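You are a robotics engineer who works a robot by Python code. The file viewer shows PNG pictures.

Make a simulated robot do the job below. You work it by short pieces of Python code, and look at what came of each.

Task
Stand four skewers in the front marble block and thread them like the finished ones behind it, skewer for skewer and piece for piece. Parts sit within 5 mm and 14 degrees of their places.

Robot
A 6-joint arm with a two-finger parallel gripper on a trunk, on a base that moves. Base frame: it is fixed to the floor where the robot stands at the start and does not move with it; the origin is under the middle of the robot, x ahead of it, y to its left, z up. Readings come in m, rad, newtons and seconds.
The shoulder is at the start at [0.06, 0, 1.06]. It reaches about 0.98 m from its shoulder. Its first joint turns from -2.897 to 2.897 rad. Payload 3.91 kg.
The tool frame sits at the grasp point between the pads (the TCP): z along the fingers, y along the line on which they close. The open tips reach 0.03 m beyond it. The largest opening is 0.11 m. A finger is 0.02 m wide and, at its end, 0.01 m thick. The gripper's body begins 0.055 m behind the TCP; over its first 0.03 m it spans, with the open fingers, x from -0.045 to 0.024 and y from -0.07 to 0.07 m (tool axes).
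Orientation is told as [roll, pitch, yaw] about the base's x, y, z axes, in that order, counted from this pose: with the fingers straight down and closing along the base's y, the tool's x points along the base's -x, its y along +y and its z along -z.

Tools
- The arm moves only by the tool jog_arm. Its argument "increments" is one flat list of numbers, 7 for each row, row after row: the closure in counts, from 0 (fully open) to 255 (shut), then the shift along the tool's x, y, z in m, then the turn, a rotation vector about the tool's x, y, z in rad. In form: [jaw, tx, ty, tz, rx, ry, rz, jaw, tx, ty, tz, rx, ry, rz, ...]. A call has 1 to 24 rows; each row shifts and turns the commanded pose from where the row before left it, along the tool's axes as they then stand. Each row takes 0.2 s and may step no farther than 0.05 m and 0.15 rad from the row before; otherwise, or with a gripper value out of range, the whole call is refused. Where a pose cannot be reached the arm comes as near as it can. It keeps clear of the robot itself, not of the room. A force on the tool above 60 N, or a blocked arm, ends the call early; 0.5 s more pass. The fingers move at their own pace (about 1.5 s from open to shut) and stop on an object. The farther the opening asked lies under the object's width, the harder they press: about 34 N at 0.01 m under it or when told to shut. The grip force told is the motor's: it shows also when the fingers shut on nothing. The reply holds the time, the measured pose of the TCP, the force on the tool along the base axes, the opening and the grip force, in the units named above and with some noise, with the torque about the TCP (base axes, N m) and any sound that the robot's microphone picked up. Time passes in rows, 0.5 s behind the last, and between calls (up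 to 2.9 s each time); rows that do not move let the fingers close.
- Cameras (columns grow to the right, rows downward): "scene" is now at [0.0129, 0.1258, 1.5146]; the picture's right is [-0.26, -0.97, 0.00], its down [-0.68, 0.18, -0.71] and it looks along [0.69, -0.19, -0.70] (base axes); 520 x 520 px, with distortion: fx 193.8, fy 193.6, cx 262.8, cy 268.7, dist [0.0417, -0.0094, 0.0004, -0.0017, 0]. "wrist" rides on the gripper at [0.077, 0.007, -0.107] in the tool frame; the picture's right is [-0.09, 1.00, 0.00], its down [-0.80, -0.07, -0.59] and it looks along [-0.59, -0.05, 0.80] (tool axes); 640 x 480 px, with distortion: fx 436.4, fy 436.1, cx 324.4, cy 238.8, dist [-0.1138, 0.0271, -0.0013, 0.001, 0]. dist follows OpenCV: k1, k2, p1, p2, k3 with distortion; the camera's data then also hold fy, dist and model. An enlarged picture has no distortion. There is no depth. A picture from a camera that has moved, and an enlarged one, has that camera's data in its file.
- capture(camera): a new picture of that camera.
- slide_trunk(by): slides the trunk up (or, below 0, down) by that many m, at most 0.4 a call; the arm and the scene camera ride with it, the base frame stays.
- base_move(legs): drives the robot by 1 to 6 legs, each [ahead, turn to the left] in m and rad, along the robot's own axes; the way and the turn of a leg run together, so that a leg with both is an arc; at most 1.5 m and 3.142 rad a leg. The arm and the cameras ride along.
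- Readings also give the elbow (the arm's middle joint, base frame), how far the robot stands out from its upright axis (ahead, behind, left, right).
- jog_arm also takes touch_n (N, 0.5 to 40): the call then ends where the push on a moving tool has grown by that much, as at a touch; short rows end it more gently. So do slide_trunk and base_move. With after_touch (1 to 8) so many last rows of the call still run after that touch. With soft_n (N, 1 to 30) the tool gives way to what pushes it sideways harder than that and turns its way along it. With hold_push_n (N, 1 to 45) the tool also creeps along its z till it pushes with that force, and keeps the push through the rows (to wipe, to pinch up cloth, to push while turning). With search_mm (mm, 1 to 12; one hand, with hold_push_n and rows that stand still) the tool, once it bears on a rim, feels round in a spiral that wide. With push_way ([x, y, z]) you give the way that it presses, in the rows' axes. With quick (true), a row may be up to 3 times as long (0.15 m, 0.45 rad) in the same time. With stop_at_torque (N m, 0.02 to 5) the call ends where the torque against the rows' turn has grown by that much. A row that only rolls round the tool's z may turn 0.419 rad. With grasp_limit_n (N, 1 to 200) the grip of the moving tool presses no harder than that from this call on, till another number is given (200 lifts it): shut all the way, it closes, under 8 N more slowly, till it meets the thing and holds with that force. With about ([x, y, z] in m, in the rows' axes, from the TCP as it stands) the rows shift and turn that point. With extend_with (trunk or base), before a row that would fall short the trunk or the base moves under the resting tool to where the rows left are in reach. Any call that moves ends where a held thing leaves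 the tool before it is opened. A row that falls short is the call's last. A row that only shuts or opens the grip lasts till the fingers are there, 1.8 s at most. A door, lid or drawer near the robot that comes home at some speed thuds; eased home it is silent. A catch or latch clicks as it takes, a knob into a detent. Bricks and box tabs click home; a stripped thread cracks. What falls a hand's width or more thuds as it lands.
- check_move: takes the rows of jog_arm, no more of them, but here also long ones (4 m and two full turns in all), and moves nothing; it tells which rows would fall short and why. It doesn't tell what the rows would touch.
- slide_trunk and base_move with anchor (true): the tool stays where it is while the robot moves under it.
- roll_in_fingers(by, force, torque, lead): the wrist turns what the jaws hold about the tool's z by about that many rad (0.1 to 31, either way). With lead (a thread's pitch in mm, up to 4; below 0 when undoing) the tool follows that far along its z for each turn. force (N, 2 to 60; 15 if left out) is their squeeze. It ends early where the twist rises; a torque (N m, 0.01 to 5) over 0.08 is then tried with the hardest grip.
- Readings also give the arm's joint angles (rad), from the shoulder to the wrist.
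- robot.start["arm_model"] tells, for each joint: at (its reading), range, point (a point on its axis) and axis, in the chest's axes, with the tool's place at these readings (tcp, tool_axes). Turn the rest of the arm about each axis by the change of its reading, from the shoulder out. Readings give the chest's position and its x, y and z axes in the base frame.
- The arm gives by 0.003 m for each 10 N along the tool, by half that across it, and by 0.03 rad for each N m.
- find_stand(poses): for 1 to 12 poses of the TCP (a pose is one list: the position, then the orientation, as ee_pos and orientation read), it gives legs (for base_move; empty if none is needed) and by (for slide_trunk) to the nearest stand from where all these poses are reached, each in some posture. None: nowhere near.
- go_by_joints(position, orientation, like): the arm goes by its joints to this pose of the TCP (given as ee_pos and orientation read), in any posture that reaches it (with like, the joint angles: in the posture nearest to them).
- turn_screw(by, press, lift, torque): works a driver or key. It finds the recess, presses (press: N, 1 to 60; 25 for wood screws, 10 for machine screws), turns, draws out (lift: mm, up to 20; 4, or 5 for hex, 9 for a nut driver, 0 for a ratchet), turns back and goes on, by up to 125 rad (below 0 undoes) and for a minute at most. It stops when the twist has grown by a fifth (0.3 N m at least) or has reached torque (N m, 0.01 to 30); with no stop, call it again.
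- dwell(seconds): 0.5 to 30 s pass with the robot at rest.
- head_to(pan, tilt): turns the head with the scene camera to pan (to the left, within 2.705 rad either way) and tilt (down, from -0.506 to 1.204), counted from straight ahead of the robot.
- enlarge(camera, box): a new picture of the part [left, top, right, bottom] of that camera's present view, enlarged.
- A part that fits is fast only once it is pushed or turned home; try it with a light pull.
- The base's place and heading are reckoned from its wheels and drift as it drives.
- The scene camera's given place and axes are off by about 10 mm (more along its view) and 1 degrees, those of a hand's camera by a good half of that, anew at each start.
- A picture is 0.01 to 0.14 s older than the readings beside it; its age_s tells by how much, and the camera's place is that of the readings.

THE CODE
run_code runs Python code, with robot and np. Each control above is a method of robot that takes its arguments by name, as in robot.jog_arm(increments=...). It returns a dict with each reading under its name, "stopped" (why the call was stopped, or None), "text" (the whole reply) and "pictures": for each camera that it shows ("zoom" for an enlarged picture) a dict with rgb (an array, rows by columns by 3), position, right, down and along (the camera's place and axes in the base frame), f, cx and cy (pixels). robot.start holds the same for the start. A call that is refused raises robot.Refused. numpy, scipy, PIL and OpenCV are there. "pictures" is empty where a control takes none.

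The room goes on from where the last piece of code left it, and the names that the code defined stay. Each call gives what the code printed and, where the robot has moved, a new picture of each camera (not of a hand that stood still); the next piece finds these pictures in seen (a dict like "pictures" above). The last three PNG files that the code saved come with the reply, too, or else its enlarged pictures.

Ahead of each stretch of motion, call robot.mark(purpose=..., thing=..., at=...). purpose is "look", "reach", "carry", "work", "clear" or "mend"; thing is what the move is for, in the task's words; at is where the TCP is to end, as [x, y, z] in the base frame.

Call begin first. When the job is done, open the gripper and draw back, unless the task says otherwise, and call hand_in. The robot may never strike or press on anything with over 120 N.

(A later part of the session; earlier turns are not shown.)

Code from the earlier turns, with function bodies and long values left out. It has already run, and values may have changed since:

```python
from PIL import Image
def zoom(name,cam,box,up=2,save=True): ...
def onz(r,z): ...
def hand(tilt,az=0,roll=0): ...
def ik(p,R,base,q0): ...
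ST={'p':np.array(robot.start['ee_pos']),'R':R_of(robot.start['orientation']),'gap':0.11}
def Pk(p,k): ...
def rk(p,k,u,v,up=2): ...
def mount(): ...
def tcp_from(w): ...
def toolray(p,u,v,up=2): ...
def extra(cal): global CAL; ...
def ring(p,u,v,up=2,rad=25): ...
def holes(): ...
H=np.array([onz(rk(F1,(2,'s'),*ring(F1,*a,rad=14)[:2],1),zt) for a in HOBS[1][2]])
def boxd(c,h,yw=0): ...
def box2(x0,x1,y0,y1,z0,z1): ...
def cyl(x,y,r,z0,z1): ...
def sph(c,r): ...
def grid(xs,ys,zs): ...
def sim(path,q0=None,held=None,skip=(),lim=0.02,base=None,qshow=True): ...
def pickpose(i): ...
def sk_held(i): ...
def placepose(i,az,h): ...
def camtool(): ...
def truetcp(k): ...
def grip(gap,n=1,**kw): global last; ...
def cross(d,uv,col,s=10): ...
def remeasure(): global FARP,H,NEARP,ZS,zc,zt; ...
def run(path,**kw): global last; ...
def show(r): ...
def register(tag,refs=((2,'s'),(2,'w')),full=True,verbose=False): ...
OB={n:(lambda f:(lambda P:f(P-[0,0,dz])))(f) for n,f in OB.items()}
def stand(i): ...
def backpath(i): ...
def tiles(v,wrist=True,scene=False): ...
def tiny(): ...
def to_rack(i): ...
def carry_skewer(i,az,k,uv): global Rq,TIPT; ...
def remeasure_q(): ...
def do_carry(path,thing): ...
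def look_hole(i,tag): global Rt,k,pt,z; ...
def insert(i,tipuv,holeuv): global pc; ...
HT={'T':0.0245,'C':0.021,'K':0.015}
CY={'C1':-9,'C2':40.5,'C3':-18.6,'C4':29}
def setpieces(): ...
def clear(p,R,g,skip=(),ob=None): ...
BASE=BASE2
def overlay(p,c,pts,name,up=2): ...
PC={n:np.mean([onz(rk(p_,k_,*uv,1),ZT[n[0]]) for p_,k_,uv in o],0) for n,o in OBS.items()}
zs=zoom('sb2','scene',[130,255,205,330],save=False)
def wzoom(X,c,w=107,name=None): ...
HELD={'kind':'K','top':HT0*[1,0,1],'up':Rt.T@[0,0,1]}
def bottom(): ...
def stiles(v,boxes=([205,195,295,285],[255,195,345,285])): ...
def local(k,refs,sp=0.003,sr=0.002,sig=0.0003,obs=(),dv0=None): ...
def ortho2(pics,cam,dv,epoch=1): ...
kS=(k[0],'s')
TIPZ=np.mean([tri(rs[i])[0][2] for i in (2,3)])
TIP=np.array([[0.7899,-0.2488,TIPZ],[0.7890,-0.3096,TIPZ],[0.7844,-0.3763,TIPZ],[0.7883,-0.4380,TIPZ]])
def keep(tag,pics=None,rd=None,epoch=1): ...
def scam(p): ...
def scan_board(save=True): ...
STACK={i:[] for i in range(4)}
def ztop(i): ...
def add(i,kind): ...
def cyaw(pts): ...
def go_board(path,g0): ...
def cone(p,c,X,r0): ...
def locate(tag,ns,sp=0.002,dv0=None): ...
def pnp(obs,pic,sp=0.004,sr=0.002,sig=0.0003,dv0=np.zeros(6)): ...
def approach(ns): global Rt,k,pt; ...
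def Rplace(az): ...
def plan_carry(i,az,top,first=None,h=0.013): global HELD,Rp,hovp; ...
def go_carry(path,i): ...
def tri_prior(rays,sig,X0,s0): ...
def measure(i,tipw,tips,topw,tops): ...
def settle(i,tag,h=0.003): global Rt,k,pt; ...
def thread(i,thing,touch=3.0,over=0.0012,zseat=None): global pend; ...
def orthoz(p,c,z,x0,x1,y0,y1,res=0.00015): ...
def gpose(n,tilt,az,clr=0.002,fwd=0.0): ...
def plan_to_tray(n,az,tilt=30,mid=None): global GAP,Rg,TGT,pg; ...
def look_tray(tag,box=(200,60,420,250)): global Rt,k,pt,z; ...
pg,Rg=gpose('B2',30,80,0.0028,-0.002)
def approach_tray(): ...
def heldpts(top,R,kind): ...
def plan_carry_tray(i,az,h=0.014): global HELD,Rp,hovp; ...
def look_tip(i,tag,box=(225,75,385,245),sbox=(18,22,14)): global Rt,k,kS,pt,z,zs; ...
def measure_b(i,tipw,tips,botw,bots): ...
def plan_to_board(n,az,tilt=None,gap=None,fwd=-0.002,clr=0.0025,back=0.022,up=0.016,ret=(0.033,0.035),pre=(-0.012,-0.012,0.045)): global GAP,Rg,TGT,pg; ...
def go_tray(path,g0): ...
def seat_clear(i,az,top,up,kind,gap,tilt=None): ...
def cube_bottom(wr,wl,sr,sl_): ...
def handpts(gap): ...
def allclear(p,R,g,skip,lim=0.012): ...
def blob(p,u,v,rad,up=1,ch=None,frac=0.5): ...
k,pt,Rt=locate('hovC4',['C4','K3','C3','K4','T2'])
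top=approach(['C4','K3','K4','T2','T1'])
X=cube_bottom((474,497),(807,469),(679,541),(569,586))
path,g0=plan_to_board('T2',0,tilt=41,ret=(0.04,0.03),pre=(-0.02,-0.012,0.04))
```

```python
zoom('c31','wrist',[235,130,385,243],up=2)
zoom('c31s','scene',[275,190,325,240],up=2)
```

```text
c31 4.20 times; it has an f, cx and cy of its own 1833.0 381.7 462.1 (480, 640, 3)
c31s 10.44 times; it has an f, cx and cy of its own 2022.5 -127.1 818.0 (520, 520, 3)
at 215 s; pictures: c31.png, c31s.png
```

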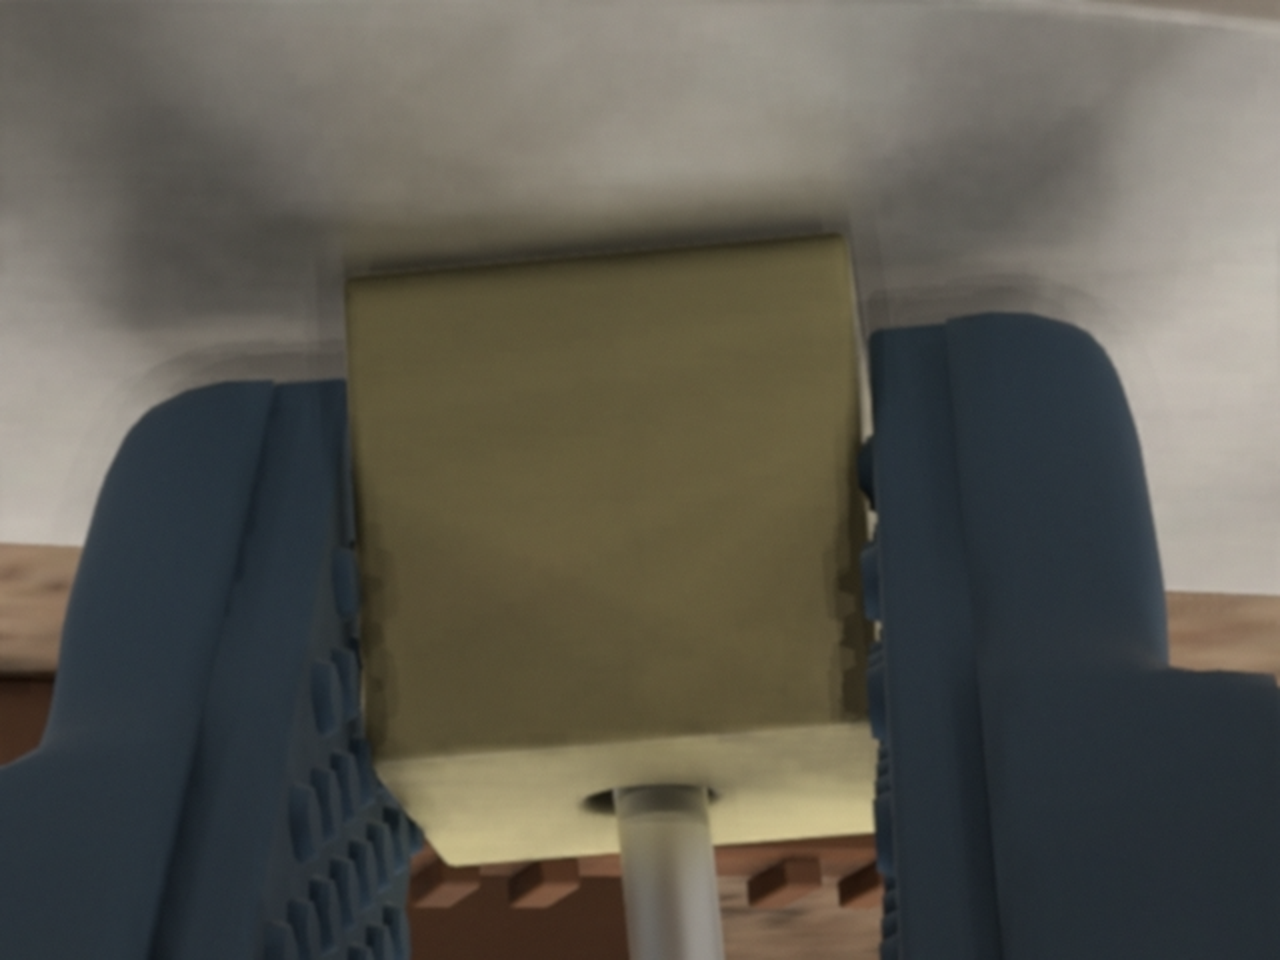

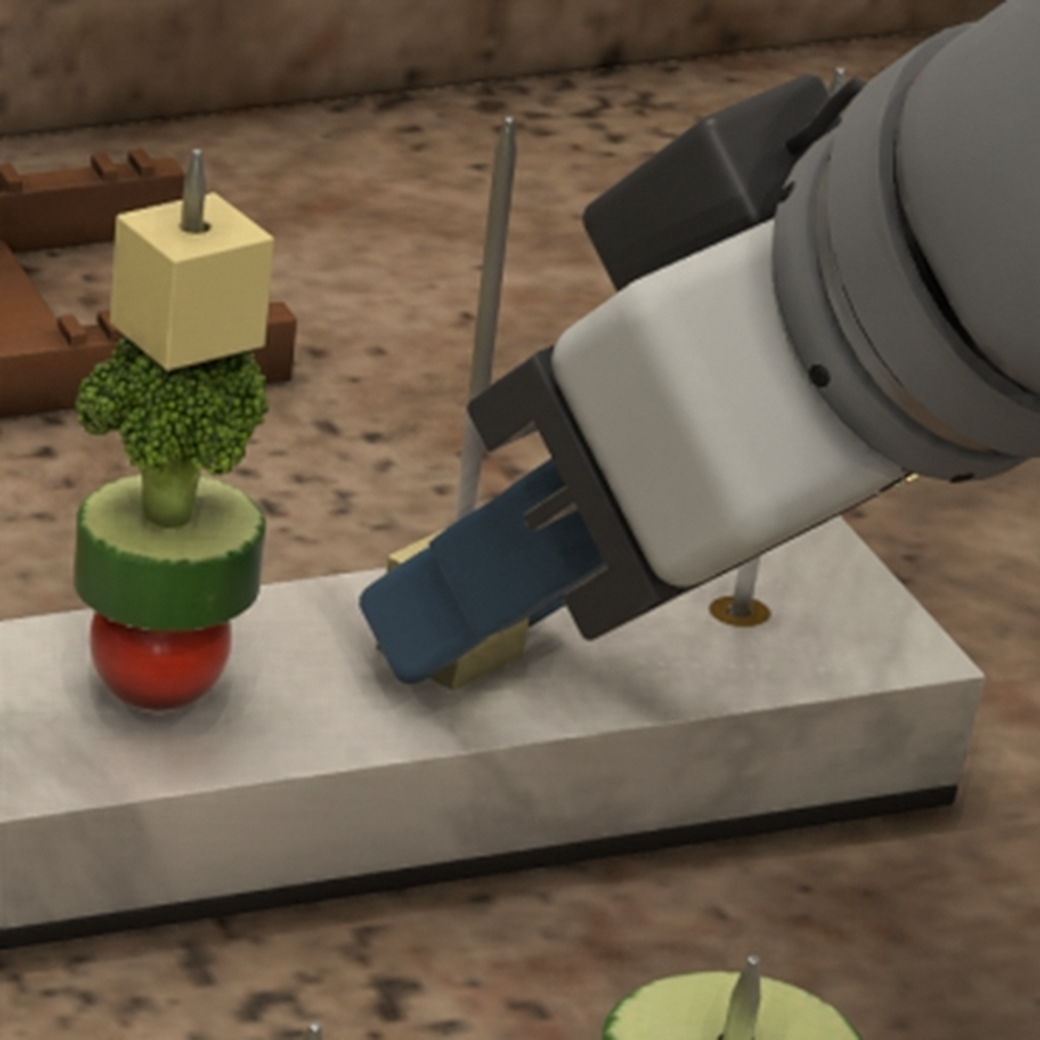

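```python
path,g0=plan_to_board('T2',-2,tilt=41,ret=(0.04,0.03),pre=(-0.045,-0.008,0.035))
r=go_board(path,g0)
k,pt,Rt=locate('hovT2',['T2','K3','C3','K4','T1'])
```

```text
21 rows; ik 0.0 | close: finger-P31 0@0, finger-block 10@0, finger-S3 13@0, body-S4 17@0, finger-T1 19@20, finger-hpost 19@19, finger-T2 19@20, finger-S4 20@0, finger-handle 20@19, finger-P22 21@0
   q end [-0.85  0.25  0.    1.83 -0.84  0.74  1.42] max step [0.16 0.1  0.   0.08 0.2  0.07 0.3 ] travel [1.6 1.2 0.  0.6 1.7 0.7 3. ] 
final: 6 rows; ik 0.0 | close: finger-board 3@5, finger-T2 6@5, finger-T1 10@5, finger-counter 12@5
   q end [-0.82  0.31  0.    1.85 -0.91  0.68  1.49] max step [0.01 0.01 0.   0.01 0.02 0.02 0.02] travel [0.  0.1 0.  0.  0.1 0.1 0.1] 
t 215.4 pos [ 0.7697 -0.3826  0.9724] err mm [-0.3  1.1 -0.3] rot [-0.9 -0.3 -0.4] F [0.2, -1.8, -0.4] gap 0.0305 0.0 q [0.538, 0.382, 0.0, 1.7, 0.901, 0.812, -1.539] chest z 0.9111 stop None
    ['mean force: [-0.05, -0.18, 0.21]']
t 220.1 pos [0.6496 0.1865 0.984 ] err mm [ 2.7  2.1 -1. ] rot [-2.1  3.7  1.9] F [-0.7, -0.7, 0.3] gap 0.0394 0.1 q [-0.85, 0.265, 0.0, 1.819, -0.838, 0.747, 1.422] chest z 0.9111 stop None
T2 r mm 13.68 1.0
T1 r mm 13.65 1.0
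(43, 'w') dv [-0.74 -2.68 -1.22 -0.71  0.64  0.64] {'T2': 0.13, 'K3': 0.16, 'C3': 0.11, 'T1': 0.13} true-cmd [ 2.69 -1.83 -2.8 ] [-3.6  3.5 -0.2]
at 220 s; pictures: scene, wrist, loc.png
```

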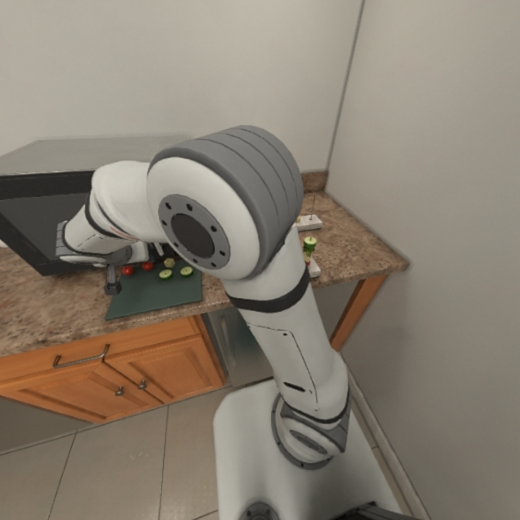

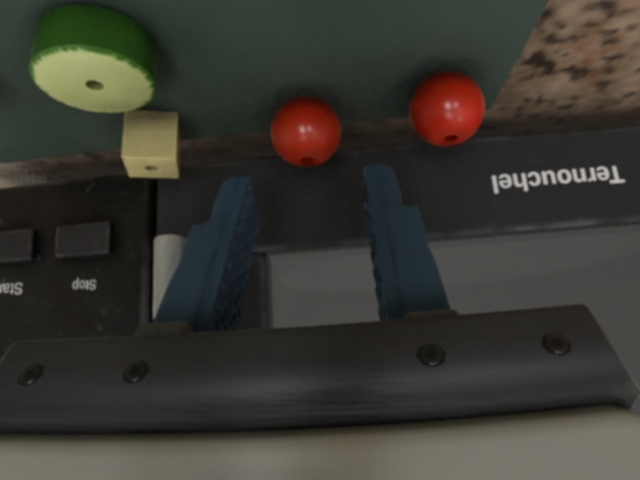

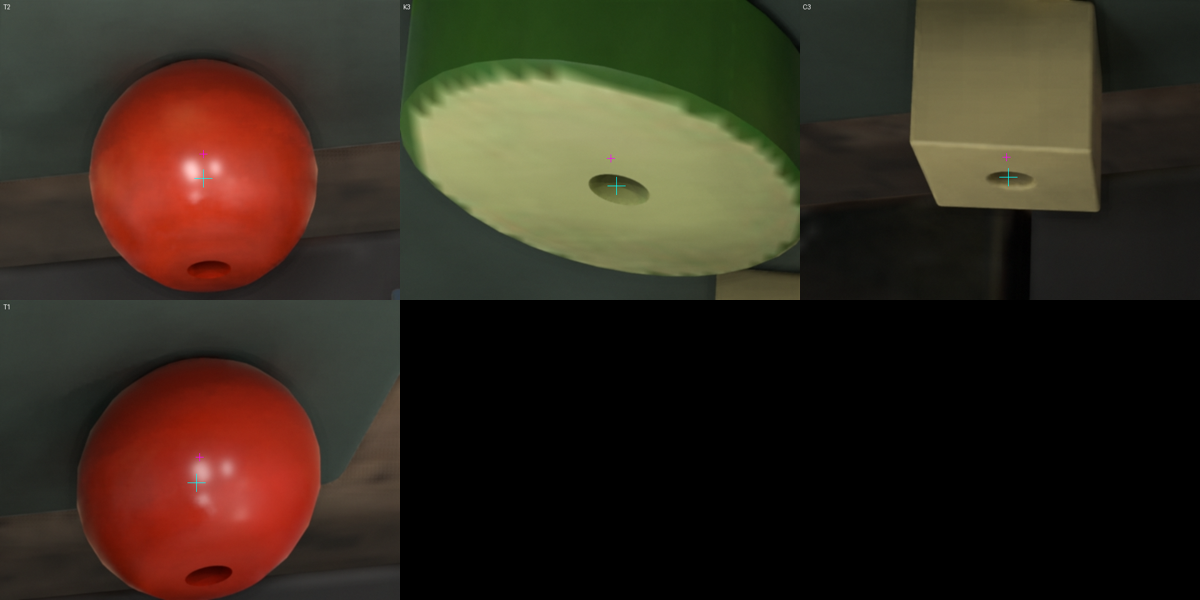

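```python
top=approach(['T2','K3','C3','T1'])
assert abs(top[1])<0.0013
zpre=zoom('Tpre','wrist',[240,128,376,240],save=False)
BIAS2=np.array([0.002,-0.0015,0.0015])
path=plan_carry(3,-12,top,first=[[-0.05,0,0.05]])
```

```text
t 221.3 pos [0.6608 0.1842 0.9523] err mm [-0.6  2.8  0.9] rot [ 3.8  1.4 -0.8] F [-0.1, 0.0, 1.0] gap 0.0394 0.0 q [-0.829, 0.312, 0.0, 1.843, -0.901, 0.681, 1.494] chest z 0.9111 stop None
T2 r mm 13.65 0.81
T1 r mm 13.59 0.93
(44, 'w') dv [ 0.17 -2.17 -0.03 -1.03  0.1   0.75] {'T2': 0.16, 'K3': 0.15, 'C3': 0.21, 'T1': 0.22} true-cmd [0.03 0.5  0.85] [ 6.   2.2 -0. ]
hole top in tool mm [-5.2963 -0.5493 15.4706]
Tpre 4.23 times; it has an f, cx and cy of its own 1847.6 390.6 474.5 (480, 640, 3)
21 rows; ik 0.0 | close: held-board 8@0, finger-board 11@0, held-S4 13@20, finger-T1 16@0, held-counter 17@0, finger-S4 19@20
   q end [ 0.48  0.27  0.    1.5   0.29  0.7  -0.44] max step [0.13 0.09 0.   0.09 0.11 0.05 0.18] travel [1.4 1.  0.  0.7 1.2 0.5 1.9]
at 221 s; pictures: scene, wrist, loc.png
```

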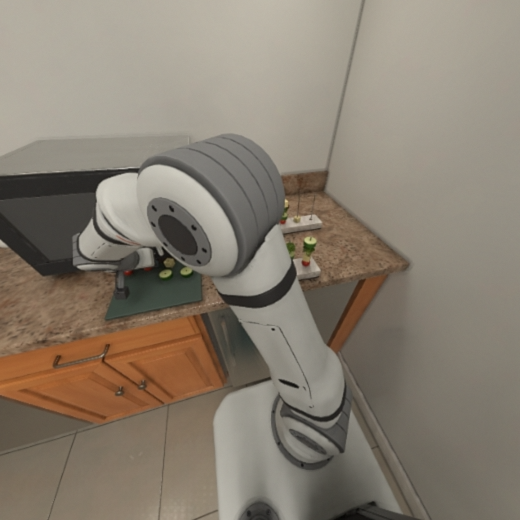

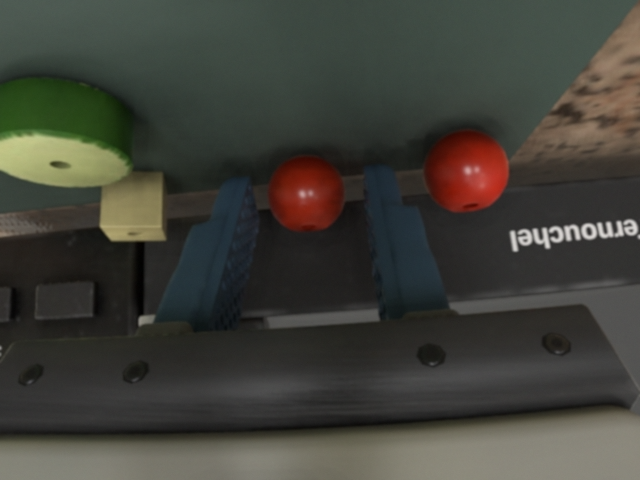

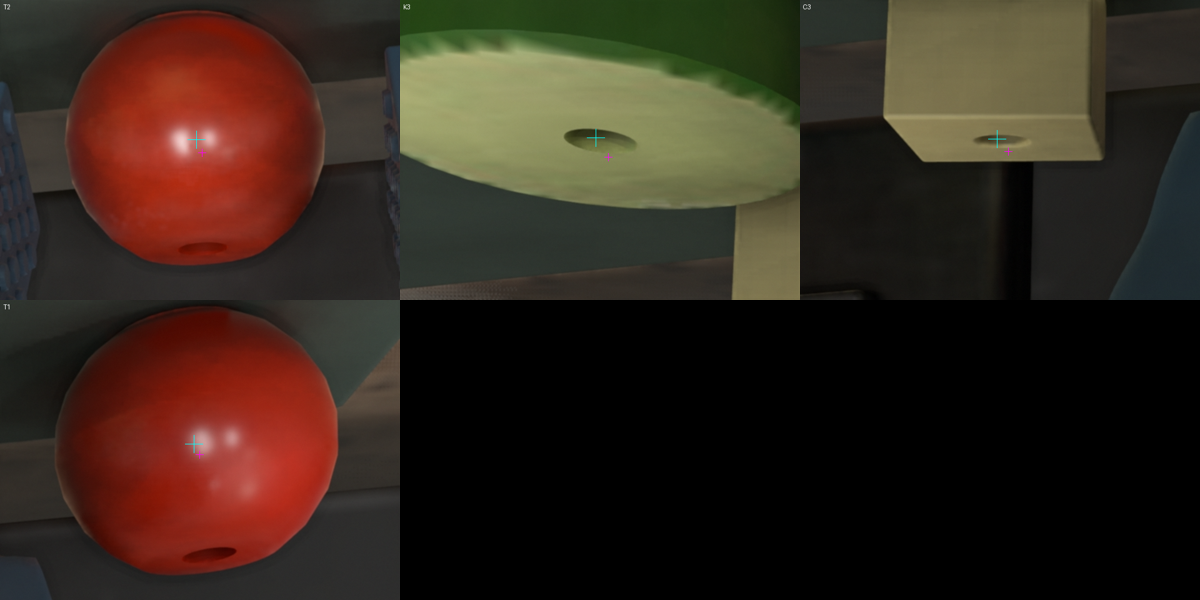

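```python
r=go_carry(path,3)
zpost=zoom('Tpost','wrist',[240,128,376,240],save=False)
Image.fromarray(np.hstack([zpre['rgb'],zpost['rgb']])).save('cmp.png')
look_tip(3,'hS4a')
```

```text
t 222.8 pos [0.6608 0.1838 0.9524] err mm [-0.6  1.9  0.1] rot [-3.9 -6.7 -0.1] F [0.8, -0.2, 1.3] gap 0.0271 10.0 q [-0.831, 0.312, 0.0, 1.847, -0.913, 0.681, 1.506] chest z 0.9111 stop None
    ['mean force: [0.06, 0.16, 0.18]']
t 227.4 pos [ 0.7744 -0.4348  1.1001] err mm [-2.1  1.8  4.1] rot [-1.3 -6.7  2.7] F [-0.1, 0.2, 0.1] gap 0.0271 9.8 q [0.483, 0.251, 0.0, 1.515, 0.297, 0.698, -0.442] chest z 0.9111 stop None
Tpost 4.23 times; it has an f, cx and cy of its own 1847.6 390.6 474.5 (480, 640, 3)
(45, 'w') 535 pts med 0.05 dv [-0.83  0.14 -1.89 -1.    2.18 -0.2 ] sd [0.15 0.22 0.23 0.38 0.58 0.42]
true-cmd [-3.2988  2.3247  2.2291] [-0.5979 -4.9912  2.6433]
hS4a 2.76 times; it has an f, cx and cy of its own 1206.1 375.3 462.5 (480, 640, 3)
{'tip': array([625., 268.]), 'top': array([672., 857.]), 'bot': array([647., 495.])} bot-tip mm [-1.1289  0.842  16.8003]
(45, 's') 349 pts med 0.01 dv [-0.07  0.28  0.46 -0.09 -0.21  0.39] sd [0.17 0.25 0.32 0.37 0.29 0.2 ]
hS4as 14.53 times; it has an f, cx and cy of its own 2816.0 -478.9 1423.7 (520, 520, 3)
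{'tip': array([562., 669.]), 'top': array([621., 353.]), 'bot': array([584., 546.])}
at 227 s; pictures: scene, wrist, cmp.png, hS4a.png, hS4as.png
```

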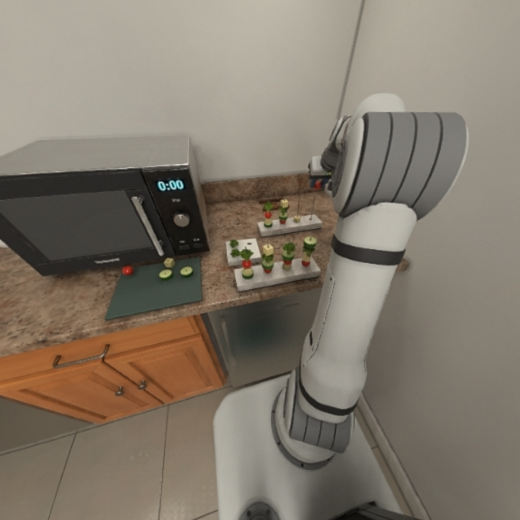

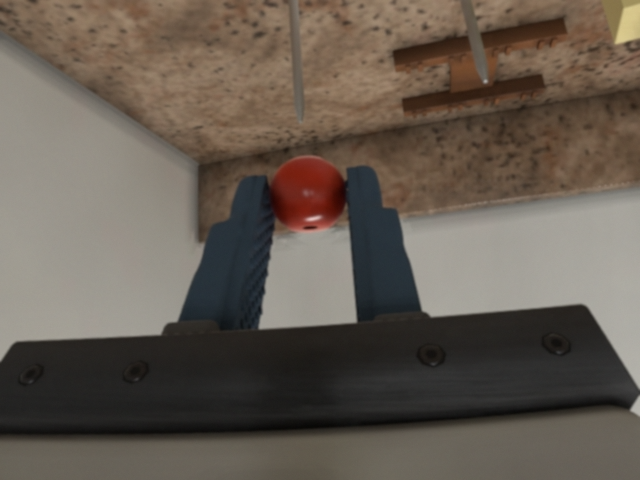

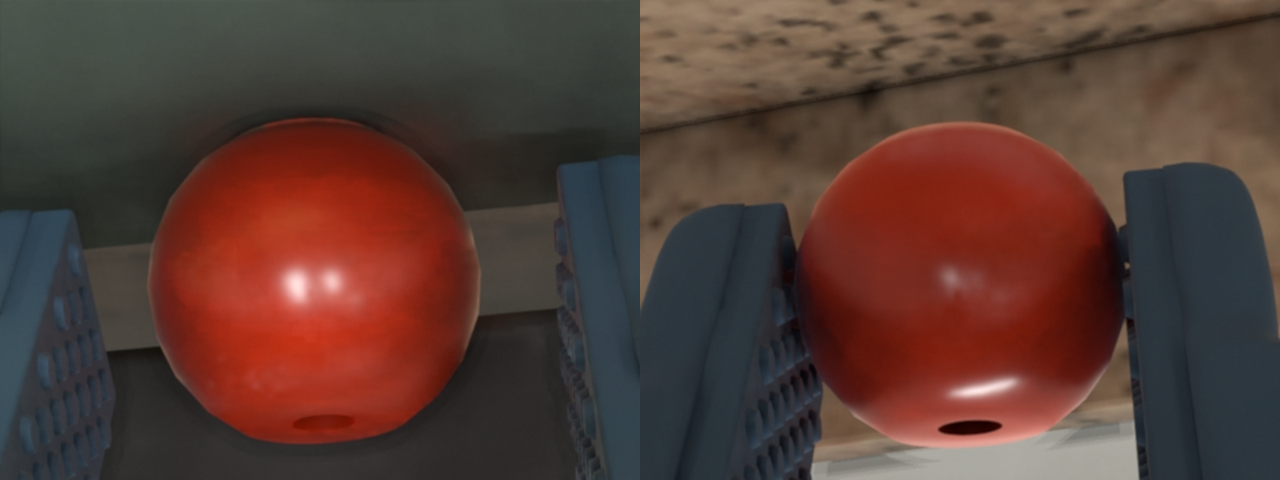

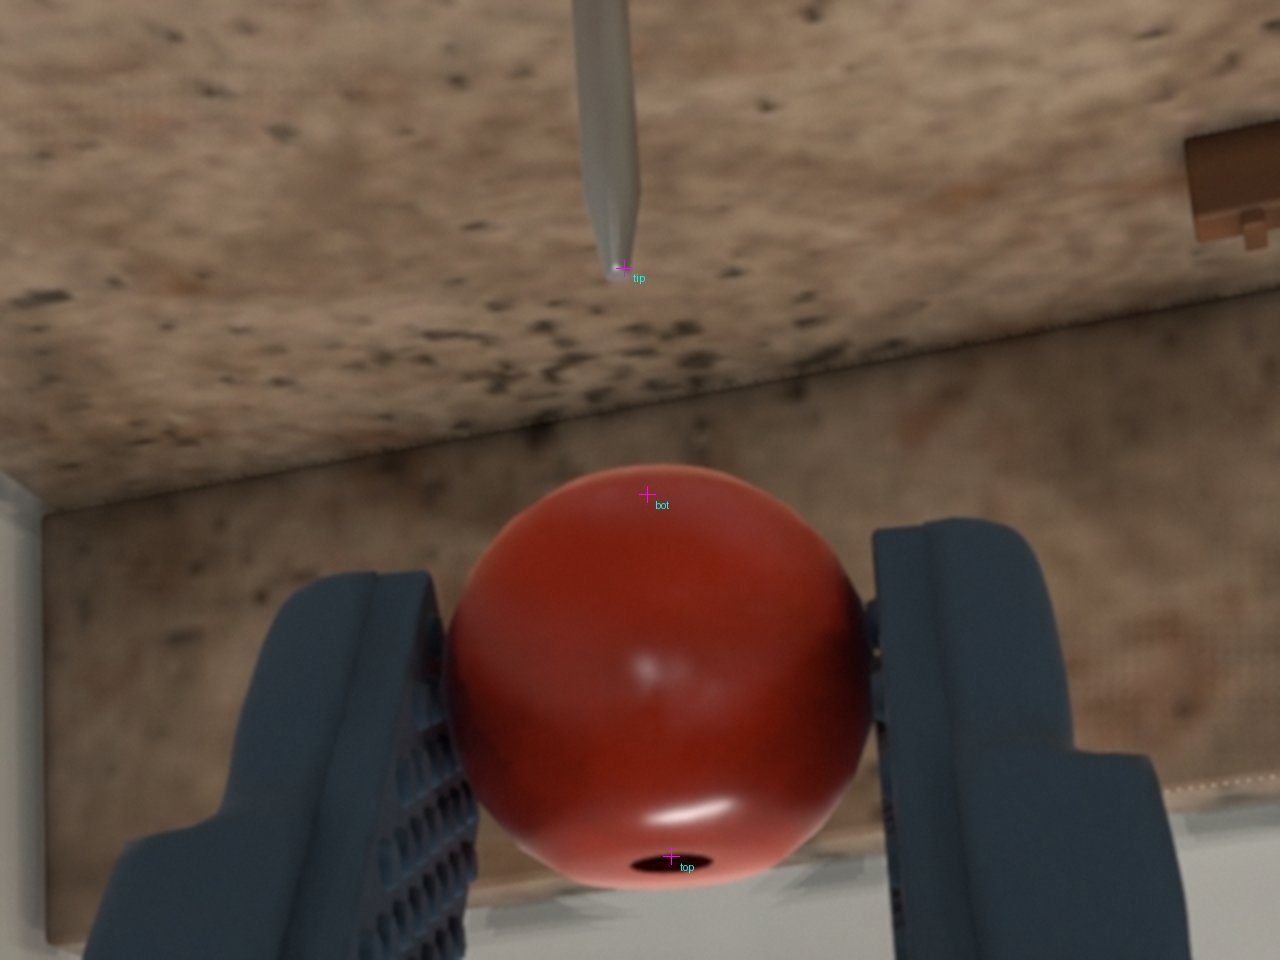

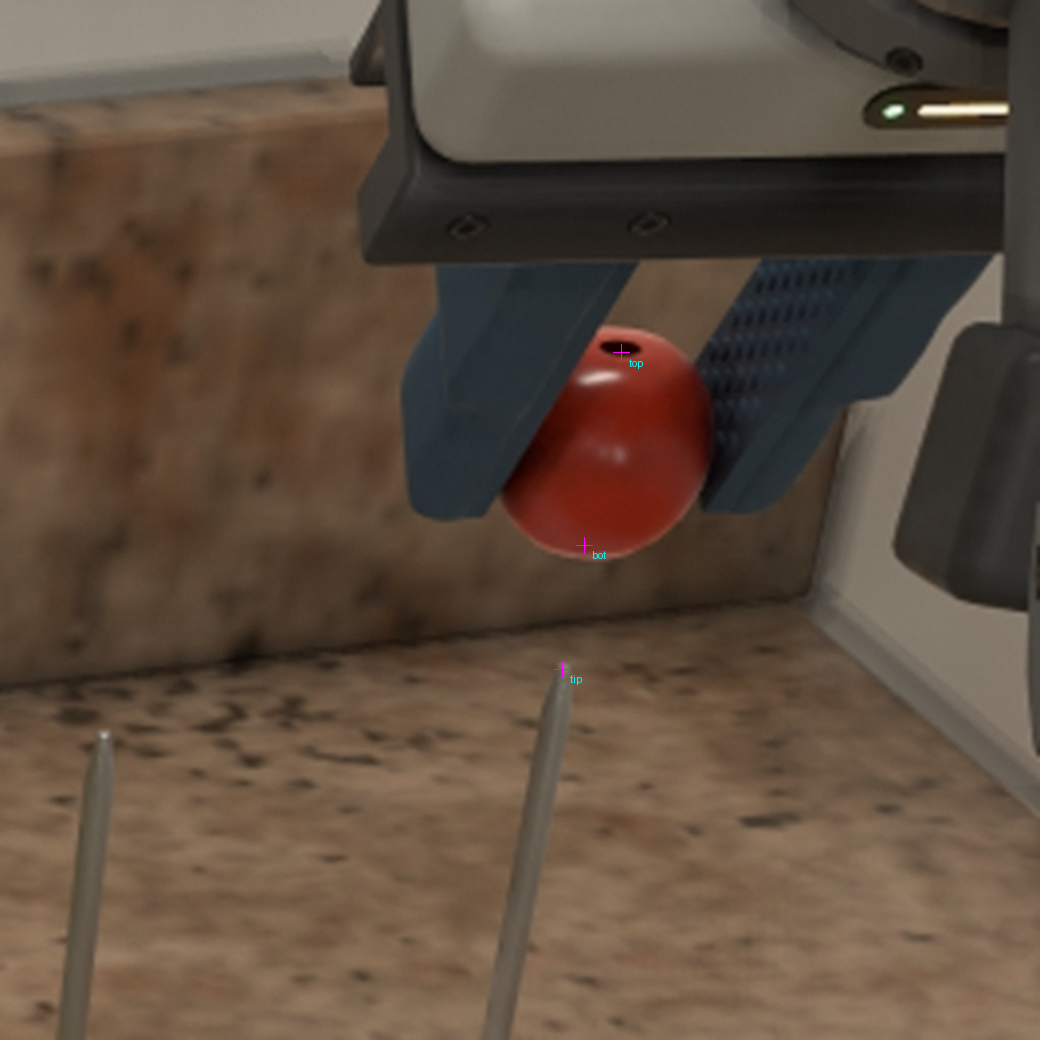

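```python
measure(3,(615,271),(564,666),(671,862),(621,348))
t3=onz(rk(zs,kS,104,736),TIPZ);print('S3 tip lean',(t3-H[2])[:2]*1e3)
def leaning(i,t):
    a=H[i].copy();b=np.array(t)+[0,0,0.0005]
    def f(P):
        s=np.clip((P-a)@(b-a)/((b-a)@(b-a)),0,1);return np.linalg.norm(P-a-s[:,None]*(b-a),axis=1)-0.002
    OB['S%d'%(i+1)]=f
leaning(2,t3)
r=thread(3,'tomato')
add(3,'T')
scan_board(False)
for t in (47,50):
    p_,R_=gpose('C3',t,CY['C3'],0.0025,-0.004);top_=R_.T@(PC['C3']-p_);up_=R_.T@[0,0,1]
    print(t,allclear(p_,R_,0.031,['C3'],0.02),[seat_clear(3,az,top_,up_,'C',0.031) for az in (-25,-28,-31,-35)])
    for az in (-28,-33):
        R=hand(t,az);print('  ',az,[ik(np.r_[H[3,:2],zz]-R@top_,R,BASE,[.4,.3,0,1.7,0,.4,0])[0].round(2) for zz in (1.085,0.985)])
path,g0=plan_to_board('C3',CY['C3'],tilt=48,gap=0.031,fwd=-0.004,back=0.03,up=0.004,ret=(0.04,0.03),pre=(-0.045,0.005,0.04))
```

```text
tip [ 0.7889 -0.4388  1.0488] [0.14 0.3 ] lean [ 2.8527 -1.4189]
top in tool [-5.9115 -0.1115 15.6952] [0.05 0.13] was [-5.2963 -0.     15.4706]
bot-tip mm [-1.1933  1.4082 17.1797]
S3 tip lean [-1.308   3.6826]
8 rows; ik 0.0 | close: finger-block 1@7, finger-S4 11@1
t 233.2 pos [ 0.773  -0.4335  0.972 ] err mm [1.5 0.8 1. ] rot [-1.5 -1.6 -0.6] F [-0.5, 0.4, 1.8] gap 0.0271 9.3 q [0.482, 0.33, 0.0, 1.763, 0.506, 0.396, -0.684] chest z 0.9111 stop None
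above seat mm [ 0.   0.  -1.2] [ 1.4863  0.7752 -0.1968]
board shifts mm {'T1': [-0.3, -0.2], 'C3': [-0.3, -0.2], 'K3': [-0.3, -0.2], 'K4': [-0.3, -0.2]}
47 ['finger-handle 10.7', 'finger-hpost 15.6', 'finger-K3 10.6', 'conn-handle 16.4', 'conn-hpost 19.2'] [(-25, 12, 'body-S3'), (-28, 9, 'body-S3'), (-31, 6, 'body-S3'), (-35, 2, 'body-S3')]
   -28 [array([ 0.4 ,  0.2 ,  0.  ,  1.64, -0.13,  0.49,  0.17]), array([ 0.4 ,  0.27,  0.  ,  1.83, -0.26,  0.24,  0.31])]
   -33 [array([ 0.37,  0.2 ,  0.  ,  1.64, -0.3 ,  0.51,  0.4 ]), array([ 0.37,  0.27,  0.  ,  1.82, -0.56,  0.28,  0.68])]
50 ['finger-handle 12.6', 'finger-hpost 17.9', 'finger-K3 8.9'] [(-25, 16, 'body-S3'), (-28, 13, 'body-S3'), (-31, 10, 'body-S3'), (-35, 6, 'body-S3')]
   -28 [array([ 0.4 ,  0.18,  0.  ,  1.69, -0.16,  0.41,  0.21]), array([ 0.4 ,  0.26,  0.  ,  1.87, -0.42,  0.16,  0.47])]
   -33 [array([ 0.36,  0.19,  0.  ,  1.68, -0.37,  0.44,  0.47]), array([ 0.36,  0.26,  0.  ,  1.86, -0.79,  0.22,  0.91])]
21 rows; ik 0.0 | close: finger-P41 3@0, finger-block 8@0, finger-handle 10@19, finger-K3 13@20, finger-hpost 14@19, finger-P31 16@0, finger-S4 16@0, finger-C3 17@20
   q end [-0.88  0.25  0.    1.92 -1.04  0.95  1.86] max step [0.15 0.09 0.   0.06 0.16 0.08 0.23] travel [1.5 1.1 0.  0.5 1.6 0.8 2.6] 
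final: 6 rows; ik 0.0 | close: finger-board 3@5, finger-C3 5@4, finger-handle 9@2, finger-K3 10@5, finger-counter 12@5, finger-hpost 14@2
   q end [-0.83  0.3   0.    1.93 -1.09  0.89  1.9 ] max step [0.01 0.01 0.   0.01 0.01 0.01 0.01] travel [0.  0.  0.  0.  0.1 0.1 0. ]
at 233 s; pictures: scene, wrist, 492_zoom.png
```

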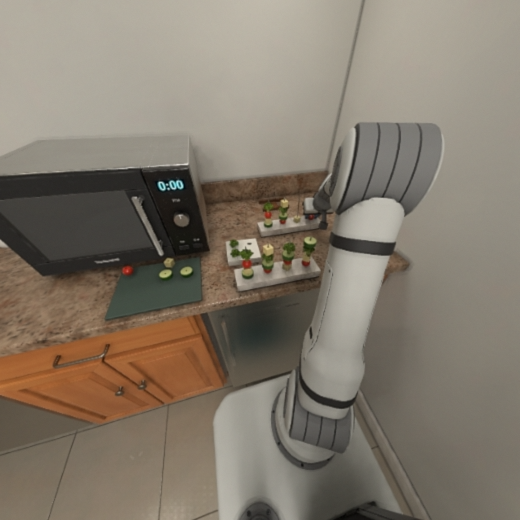

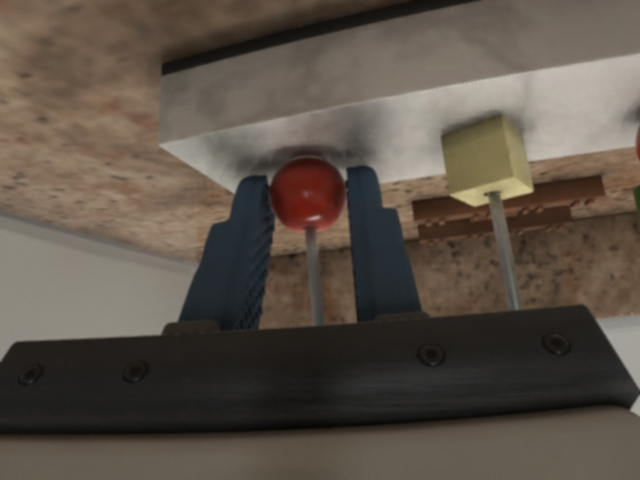

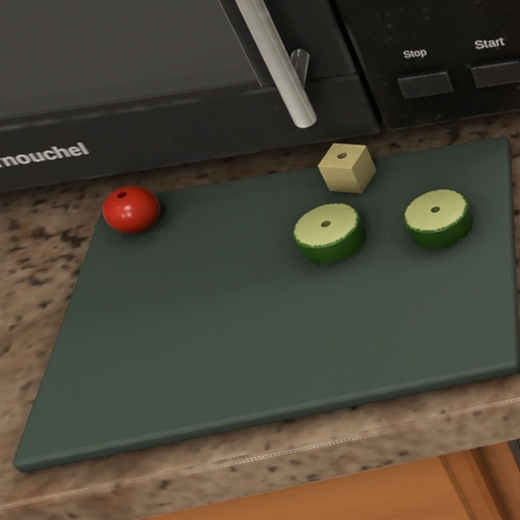

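```python
import inspect
print(ST)
print(STACK)
scan_board(False)
```

```text
{'p': array([ 0.7715, -0.4343,  0.971 ]), 'R': array([[-0.7361,  0.2053,  0.645 ],
       [ 0.1587,  0.9787, -0.1304],
       [-0.658 ,  0.0064, -0.753 ]]), 'gap': 0.0}
{0: ['K', 'C', 'T', 'B'], 1: ['T', 'K', 'B', 'C'], 2: ['C'], 3: ['T']}
board shifts mm {'T1': [-0.3, -0.2], 'C3': [-0.3, -0.2], 'K3': [-0.3, -0.2], 'K4': [-0.3, -0.1]}
at 233 s; pictures: 494_zoom.png
```

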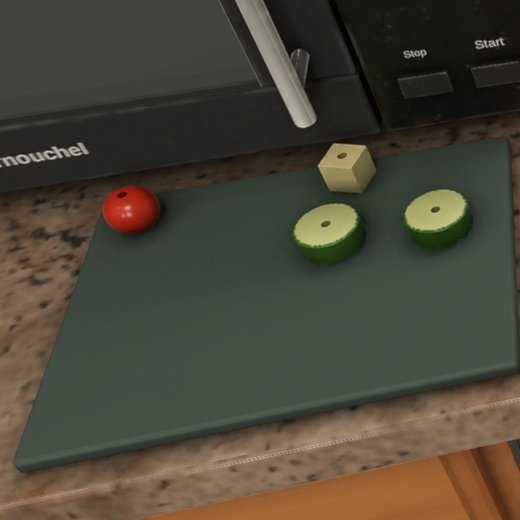

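```python
print({k:(np.round(v.mean(0),3) if hasattr(v,'mean') else v) for k,v in OB.items()})
```

```text
{'counter': <function <lambda>.<locals>.<lambda> at 0x7fcfa288d580>, 'splash': <function <lambda>.<locals>.<lambda> at 0x7fcfa288d620>, 'wall': <function <lambda>.<locals>.<lambda> at 0x7fcfa288c540>, 'side': <function <lambda>.<locals>.<lambda> at 0x7fcfa288d6c0>, 'mw': <function <lambda>.<locals>.<lambda> at 0x7fcfa288d760>, 'handle': <function cyl.<locals>.f at 0x7fcfa2926520>, 'hpost': <function <lambda>.<locals>.<lambda> at 0x7fcfa288d8a0>, 'knob': <function <lambda>.<locals>.<lambda> at 0x7fcfa288d940>, 'buttons': <function <lambda>.<locals>.<lambda> at 0x7fcfa288d9e0>, 'board': <function boxd.<locals>.f at 0x7fcfa288ed40>, 'block': <function <lambda>.<locals>.<lambda> at 0x7fcfa288db20>, 'fblock': <function <lambda>.<locals>.<lambda> at 0x7fcfa288dbc0>, 'tray': <function <lambda>.<locals>.<lambda> at 0x7fcfa288dc60>, 'rail1': <function <lambda>.<locals>.<lambda> at 0x7fcfa288dd00>, 'rail2': <function <lambda>.<locals>.<lambda> at 0x7fcfa288dda0>, 'rackboard': <function <lambda>.<locals>.<lambda> at 0x7fcfa288de40>, 'F0': <function <lambda>.<locals>.<lambda> at 0x7fcfa288dee0>, 'Ft0': <function <lambda>.<locals>.<lambda> at 0x7fcfa288df80>, 'F1': <function <lambda>.<locals>.<lambda> at 0x7fcfa288e020>, 'Ft1': <function <lambda>.<locals>.<lambda> at 0x7fcfa288e0c0>, 'F2': <function <lambda>.<locals>.<lambda> at 0x7fcfa288e160>, 'Ft2': <function <lambda>.<locals>.<lambda> at 0x7fcfa288e200>, 'F3': <function <lambda>.<locals>.<lambda> at 0x7fcfa288e2a0>, 'Ft3': <function <lambda>.<locals>.<lambda> at 0x7fcfa288e340>, 'B1': <function cyl.<locals>.f at 0x7fcfa213bc40>, 'B3': <function cyl.<locals>.f at 0x7fcfa288e3e0>, 'T1': <function sph.<locals>.<lambda> at 0x7fcfa28c3600>,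 'C3': <function boxd.<locals>.f at 0x7fcfa29263e0>, 'K3': <function cyl.<locals>.f at 0x7fcfa288eb60>, 'K4': <function cyl.<locals>.f at 0x7fcfa288ec00>, 'S4': <function cyl.<locals>.f at 0x7fcfa288ede0>, 'S3': <function leaning.<locals>.f at 0x7fcfa2926660>, 'S2': <function cyl.<locals>.f at 0x7fcfa2156980>, 'S1': <function cyl.<locals>.f at 0x7fcfa2173240>, 'P11': <function cyl.<locals>.f at 0x7fcfa2172e80>, 'P12': <function cyl.<locals>.f at 0x7fcfa289cf40>, 'P13': <function cyl.<locals>.f at 0x7fcfa2172de0>, 'P14': <function cyl.<locals>.f at 0x7fcfa288c0e0>, 'P21': <function cyl.<locals>.f at 0x7fcfa288e660>, 'P22': <function cyl.<locals>.f at 0x7fcfa288cd60>, 'P23': <function cyl.<locals>.f at 0x7fcfa2926980>, 'P24': <function cyl.<locals>.f at 0x7fcfa21563e0>, 'P31': <function cyl.<locals>.f at 0x7fcfa289ce00>, 'P41': <function cyl.<locals>.f at 0x7fcfa2171580>}
at 233 s; pictures: none, as the robot has not moved
```

```python
for tilt,fwd in [(48,-0.004),(49,-0.004),(50,-0.004)]:
    path,g0=plan_to_board('C3',CY['C3'],tilt=tilt,gap=0.031,fwd=fwd,back=0.03,up=0.004,ret=(0.04,0.03),pre=(-0.045,0.005,0.04))
    print(tilt,pg,allclear(pg,Rg,0.031,['C3'],0.016))
```

```text
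21 rows; ik 0.0 | close: finger-P41 3@0, finger-block 8@0, finger-handle 10@19, finger-K3 13@20, finger-hpost 14@19, finger-P31 16@0, finger-S4 16@0, finger-C3 17@20
   q end [-0.88  0.25  0.    1.92 -1.04  0.95  1.86] max step [0.15 0.09 0.   0.06 0.16 0.08 0.23] travel [1.5 1.1 0.  0.5 1.6 0.8 2.6] 
final: 6 rows; ik 0.0 | close: finger-board 3@5, finger-C3 5@4, finger-handle 9@2, finger-K3 10@5, finger-counter 12@5, finger-hpost 14@2
   q end [-0.83  0.3   0.    1.93 -1.09  0.89  1.9 ] max step [0.01 0.01 0.   0.01 0.01 0.01 0.01] travel [0.  0.  0.  0.  0.1 0.1 0. ] 
48 [0.6553 0.1236 0.9497] ['finger-handle 11.3', 'finger-K3 10.0']
21 rows; ik 0.0 | close: finger-P41 3@0, finger-block 8@0, finger-handle 11@19, finger-K3 13@20, finger-hpost 15@19, finger-P31 16@0, finger-S4 16@0, finger-C3 17@20
   q end [-0.89  0.25  0.    1.92 -1.06  0.96  1.89] max step [0.15 0.09 0.   0.06 0.16 0.08 0.23] travel [1.5 1.1 0.  0.5 1.6 0.8 2.6] 
final: 6 rows; ik 0.0 | close: finger-board 3@5, finger-C3 5@3, finger-handle 9@2, finger-K3 9@5, finger-counter 12@5, finger-hpost 14@2
   q end [-0.84  0.3   0.    1.94 -1.11  0.89  1.93] max step [0.01 0.01 0.   0.01 0.01 0.01 0.01] travel [0.  0.  0.  0.  0.1 0.1 0. ] 
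49 [0.6549 0.1238 0.9494] ['finger-handle 11.9', 'finger-K3 9.5']
21 rows; ik 0.0 | close: finger-P41 3@0, finger-block 8@0, finger-handle 11@19, finger-K3 12@20, finger-hpost 15@19, finger-P31 16@0, finger-S4 16@0, finger-C3 17@20
   q end [-0.89  0.26  0.    1.93 -1.09  0.96  1.91] max step [0.15 0.09 0.   0.07 0.16 0.08 0.23] travel [1.6 1.1 0.  0.5 1.6 0.8 2.6] 
final: 6 rows; ik 0.0 | close: finger-board 3@5, finger-C3 5@2, finger-K3 9@5, finger-handle 10@2, finger-counter 12@5, finger-hpost 15@2
   q end [-0.84  0.3   0.    1.94 -1.14  0.9   1.95] max step [0.01 0.01 0.   0.01 0.01 0.01 0.01] travel [0.  0.  0.  0.  0.1 0.1 0. ] 
50 [0.6544 0.1239 0.9491] ['finger-handle 12.6', 'finger-K3 8.9']
at 233 s; pictures: none, as the robot has not moved
```

```python
path,g0=plan_to_board('C3',CY['C3'],tilt=49,gap=0.031,fwd=-0.004,back=0.032,up=0.004,ret=(0.04,0.03),pre=(-0.045,0.005,0.04))
r=go_board(path,g0); k,pt,Rt=locate('hovC3',['C3','K3','K4','T1'])
```

```text
21 rows; ik 0.0 | close: finger-P41 3@0, finger-block 8@0, finger-handle 11@20, finger-K3 14@20, finger-hpost 15@19, finger-P31 16@0, finger-S4 16@0, finger-C3 19@20
   q end [-0.89  0.25  0.    1.92 -1.06  0.96  1.89] max step [0.15 0.09 0.   0.06 0.16 0.08 0.23] travel [1.6 1.1 0.  0.5 1.6 0.8 2.6] 
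final: 6 rows; ik 0.0 | close: finger-board 3@5, finger-C3 5@3, finger-handle 9@2, finger-K3 9@5, finger-counter 12@5, finger-hpost 14@2
   q end [-0.84  0.3   0.    1.94 -1.11  0.89  1.93] max step [0.01 0.01 0.   0.01 0.01 0.02 0.01] travel [0.1 0.  0.  0.  0.1 0.1 0. ] 
t 234.2 pos [ 0.7731 -0.4335  0.9716] err mm [1.6 0.8 0.6] rot [-1.5 -1.6 -0.6] F [-0.3, 0.3, 0.2] gap 0.037 0.1 q [0.482, 0.33, 0.0, 1.763, 0.508, 0.396, -0.684] chest z 0.9111 stop None
    ['mean force: [-0.05, -0.08, 0.46]']
t 238.8 pos [0.6352 0.1368 0.9742] err mm [ 2.9  2.1 -1.2] rot [-1.8  0.9 -4.5] F [0.8, 0.0, 0.1] gap 0.0311 0.2 q [-0.892, 0.262, 0.0, 1.913, -1.058, 0.963, 1.887] chest z 0.9111 stop None
(46, 'w') dv [ 0.32 -1.31  0.37 -0.23  0.55  0.35] {'C3': 0.25, 'K3': 0.03, 'K4': 0.17} true-cmd [ 2.36 -0.31 -1.5 ] [-1.1  1.1 -3. ]
at 239 s; pictures: scene, wrist, loc.png
```

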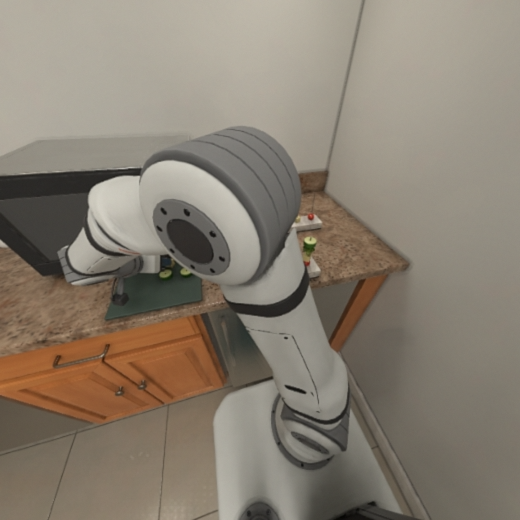

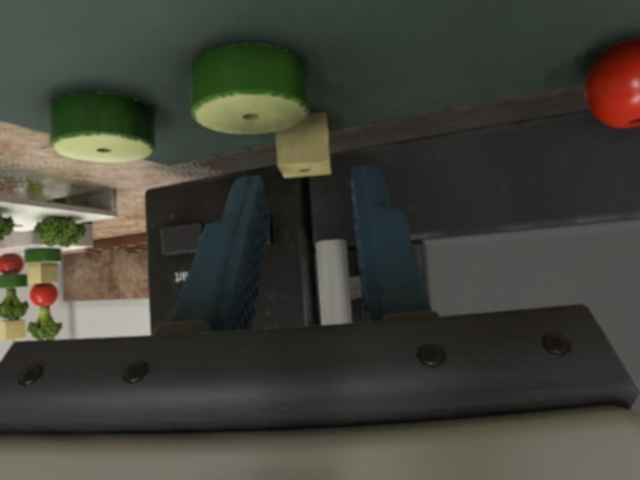

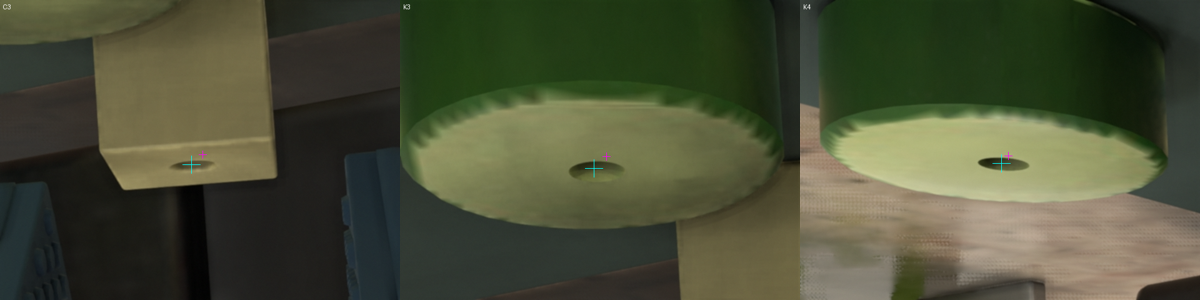

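```python
top=approach(['C3','K4'])
print(allclear(pt,Rt,0.031,['C3'],0.016))
```

```text
t 240.2 pos [0.6551 0.1252 0.9496] err mm [0.2 1.4 0.2] rot [-3.   1.4 -6. ] F [0.1, 0.4, 0.2] gap 0.0311 0.1 q [-0.841, 0.304, 0.0, 1.93, -1.112, 0.901, 1.929] chest z 0.9111 stop None
(47, 'w') dv [ 0.05 -0.65  0.52 -0.1   0.09  0.08] {'C3': 0.05, 'K4': 0.05} true-cmd [ 0.35  0.08 -0.29] [-1.4  1.5 -3.2]
hole top in tool mm [-6.6509 -0.1156 20.4387]
['finger-handle 12.0', 'finger-K3 9.4']
at 240 s; pictures: scene, wrist, loc.png
```

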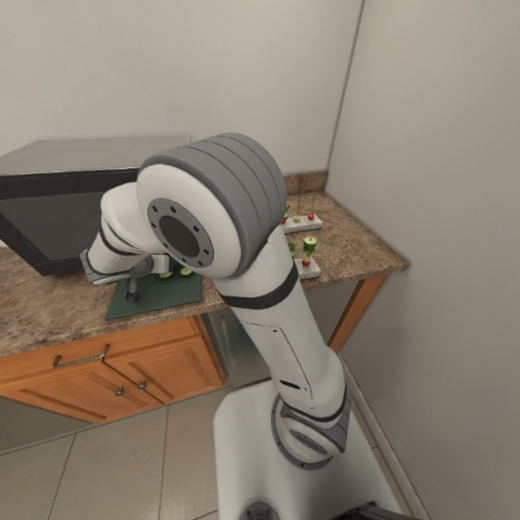

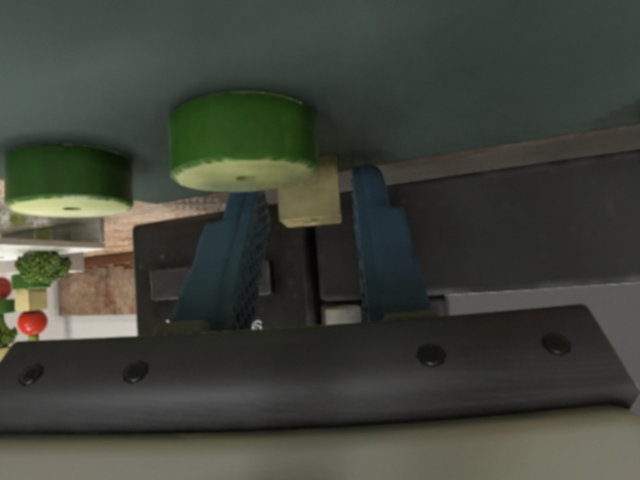

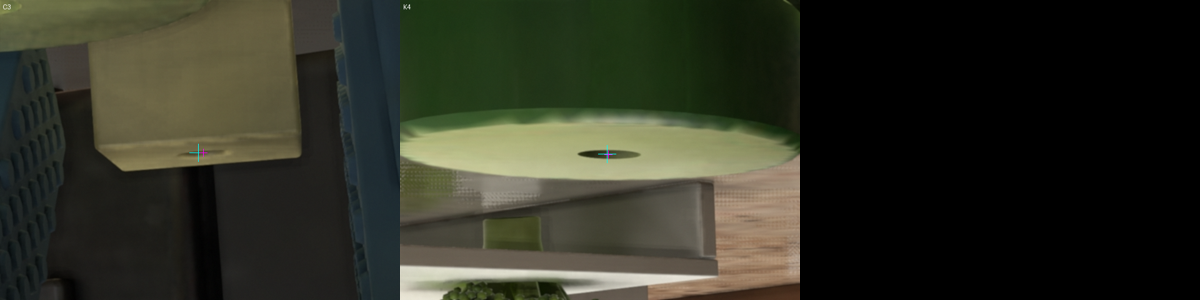

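```python
assert abs(top[1])<0.0013
TIP[3]=np.r_[H[3,:2],TIPZ]
up=Rt.T@[0,0,1]
for az in (-26,-28,-30,-32): print(seat_clear(3,az,top*[1,0,1],up,'C',0.031))
for first in ([[-0.018,0.007,0.02],[-0.055,0.015,0.065]],[[-0.022,0.008,0.022],[-0.06,0.015,0.065]]):
    path=plan_carry(3,-29,top,first=first)
```

```text
(-26, 13, 'body-S3')
(-28, 11, 'body-S3')
(-30, 9, 'body-S3')
(-32, 8, 'body-S3')
20 rows; ik 0.0 | close: held-handle 5@1, finger-handle 8@1, held-board 8@0, finger-K3 10@0, finger-board 10@0, held-hpost 11@1, held-S4 12@19, held-K3 13@0, finger-hpost 13@1, finger-S4 17@19, held-counter 18@0, finger-counter 20@0
   q end [ 0.39  0.19  0.    1.66 -0.19  0.44  0.24] max step [0.13 0.08 0.   0.08 0.12 0.09 0.16] travel [1.4 0.9 0.  0.5 0.9 0.8 1.7] 
20 rows; ik 0.0 | close: held-handle 6@1, held-board 8@0, finger-K3 10@0, finger-board 10@0, finger-handle 10@1, held-K3 12@0, held-S4 12@19, held-hpost 13@1, finger-hpost 16@1, finger-S4 17@19, held-counter 17@0, finger-counter 19@0
   q end [ 0.39  0.19  0.    1.66 -0.19  0.44  0.24] max step [0.13 0.08 0.   0.08 0.12 0.09 0.16] travel [1.4 0.9 0.  0.5 0.9 0.8 1.7]
at 240 s; pictures: none, as the robot has not moved
```

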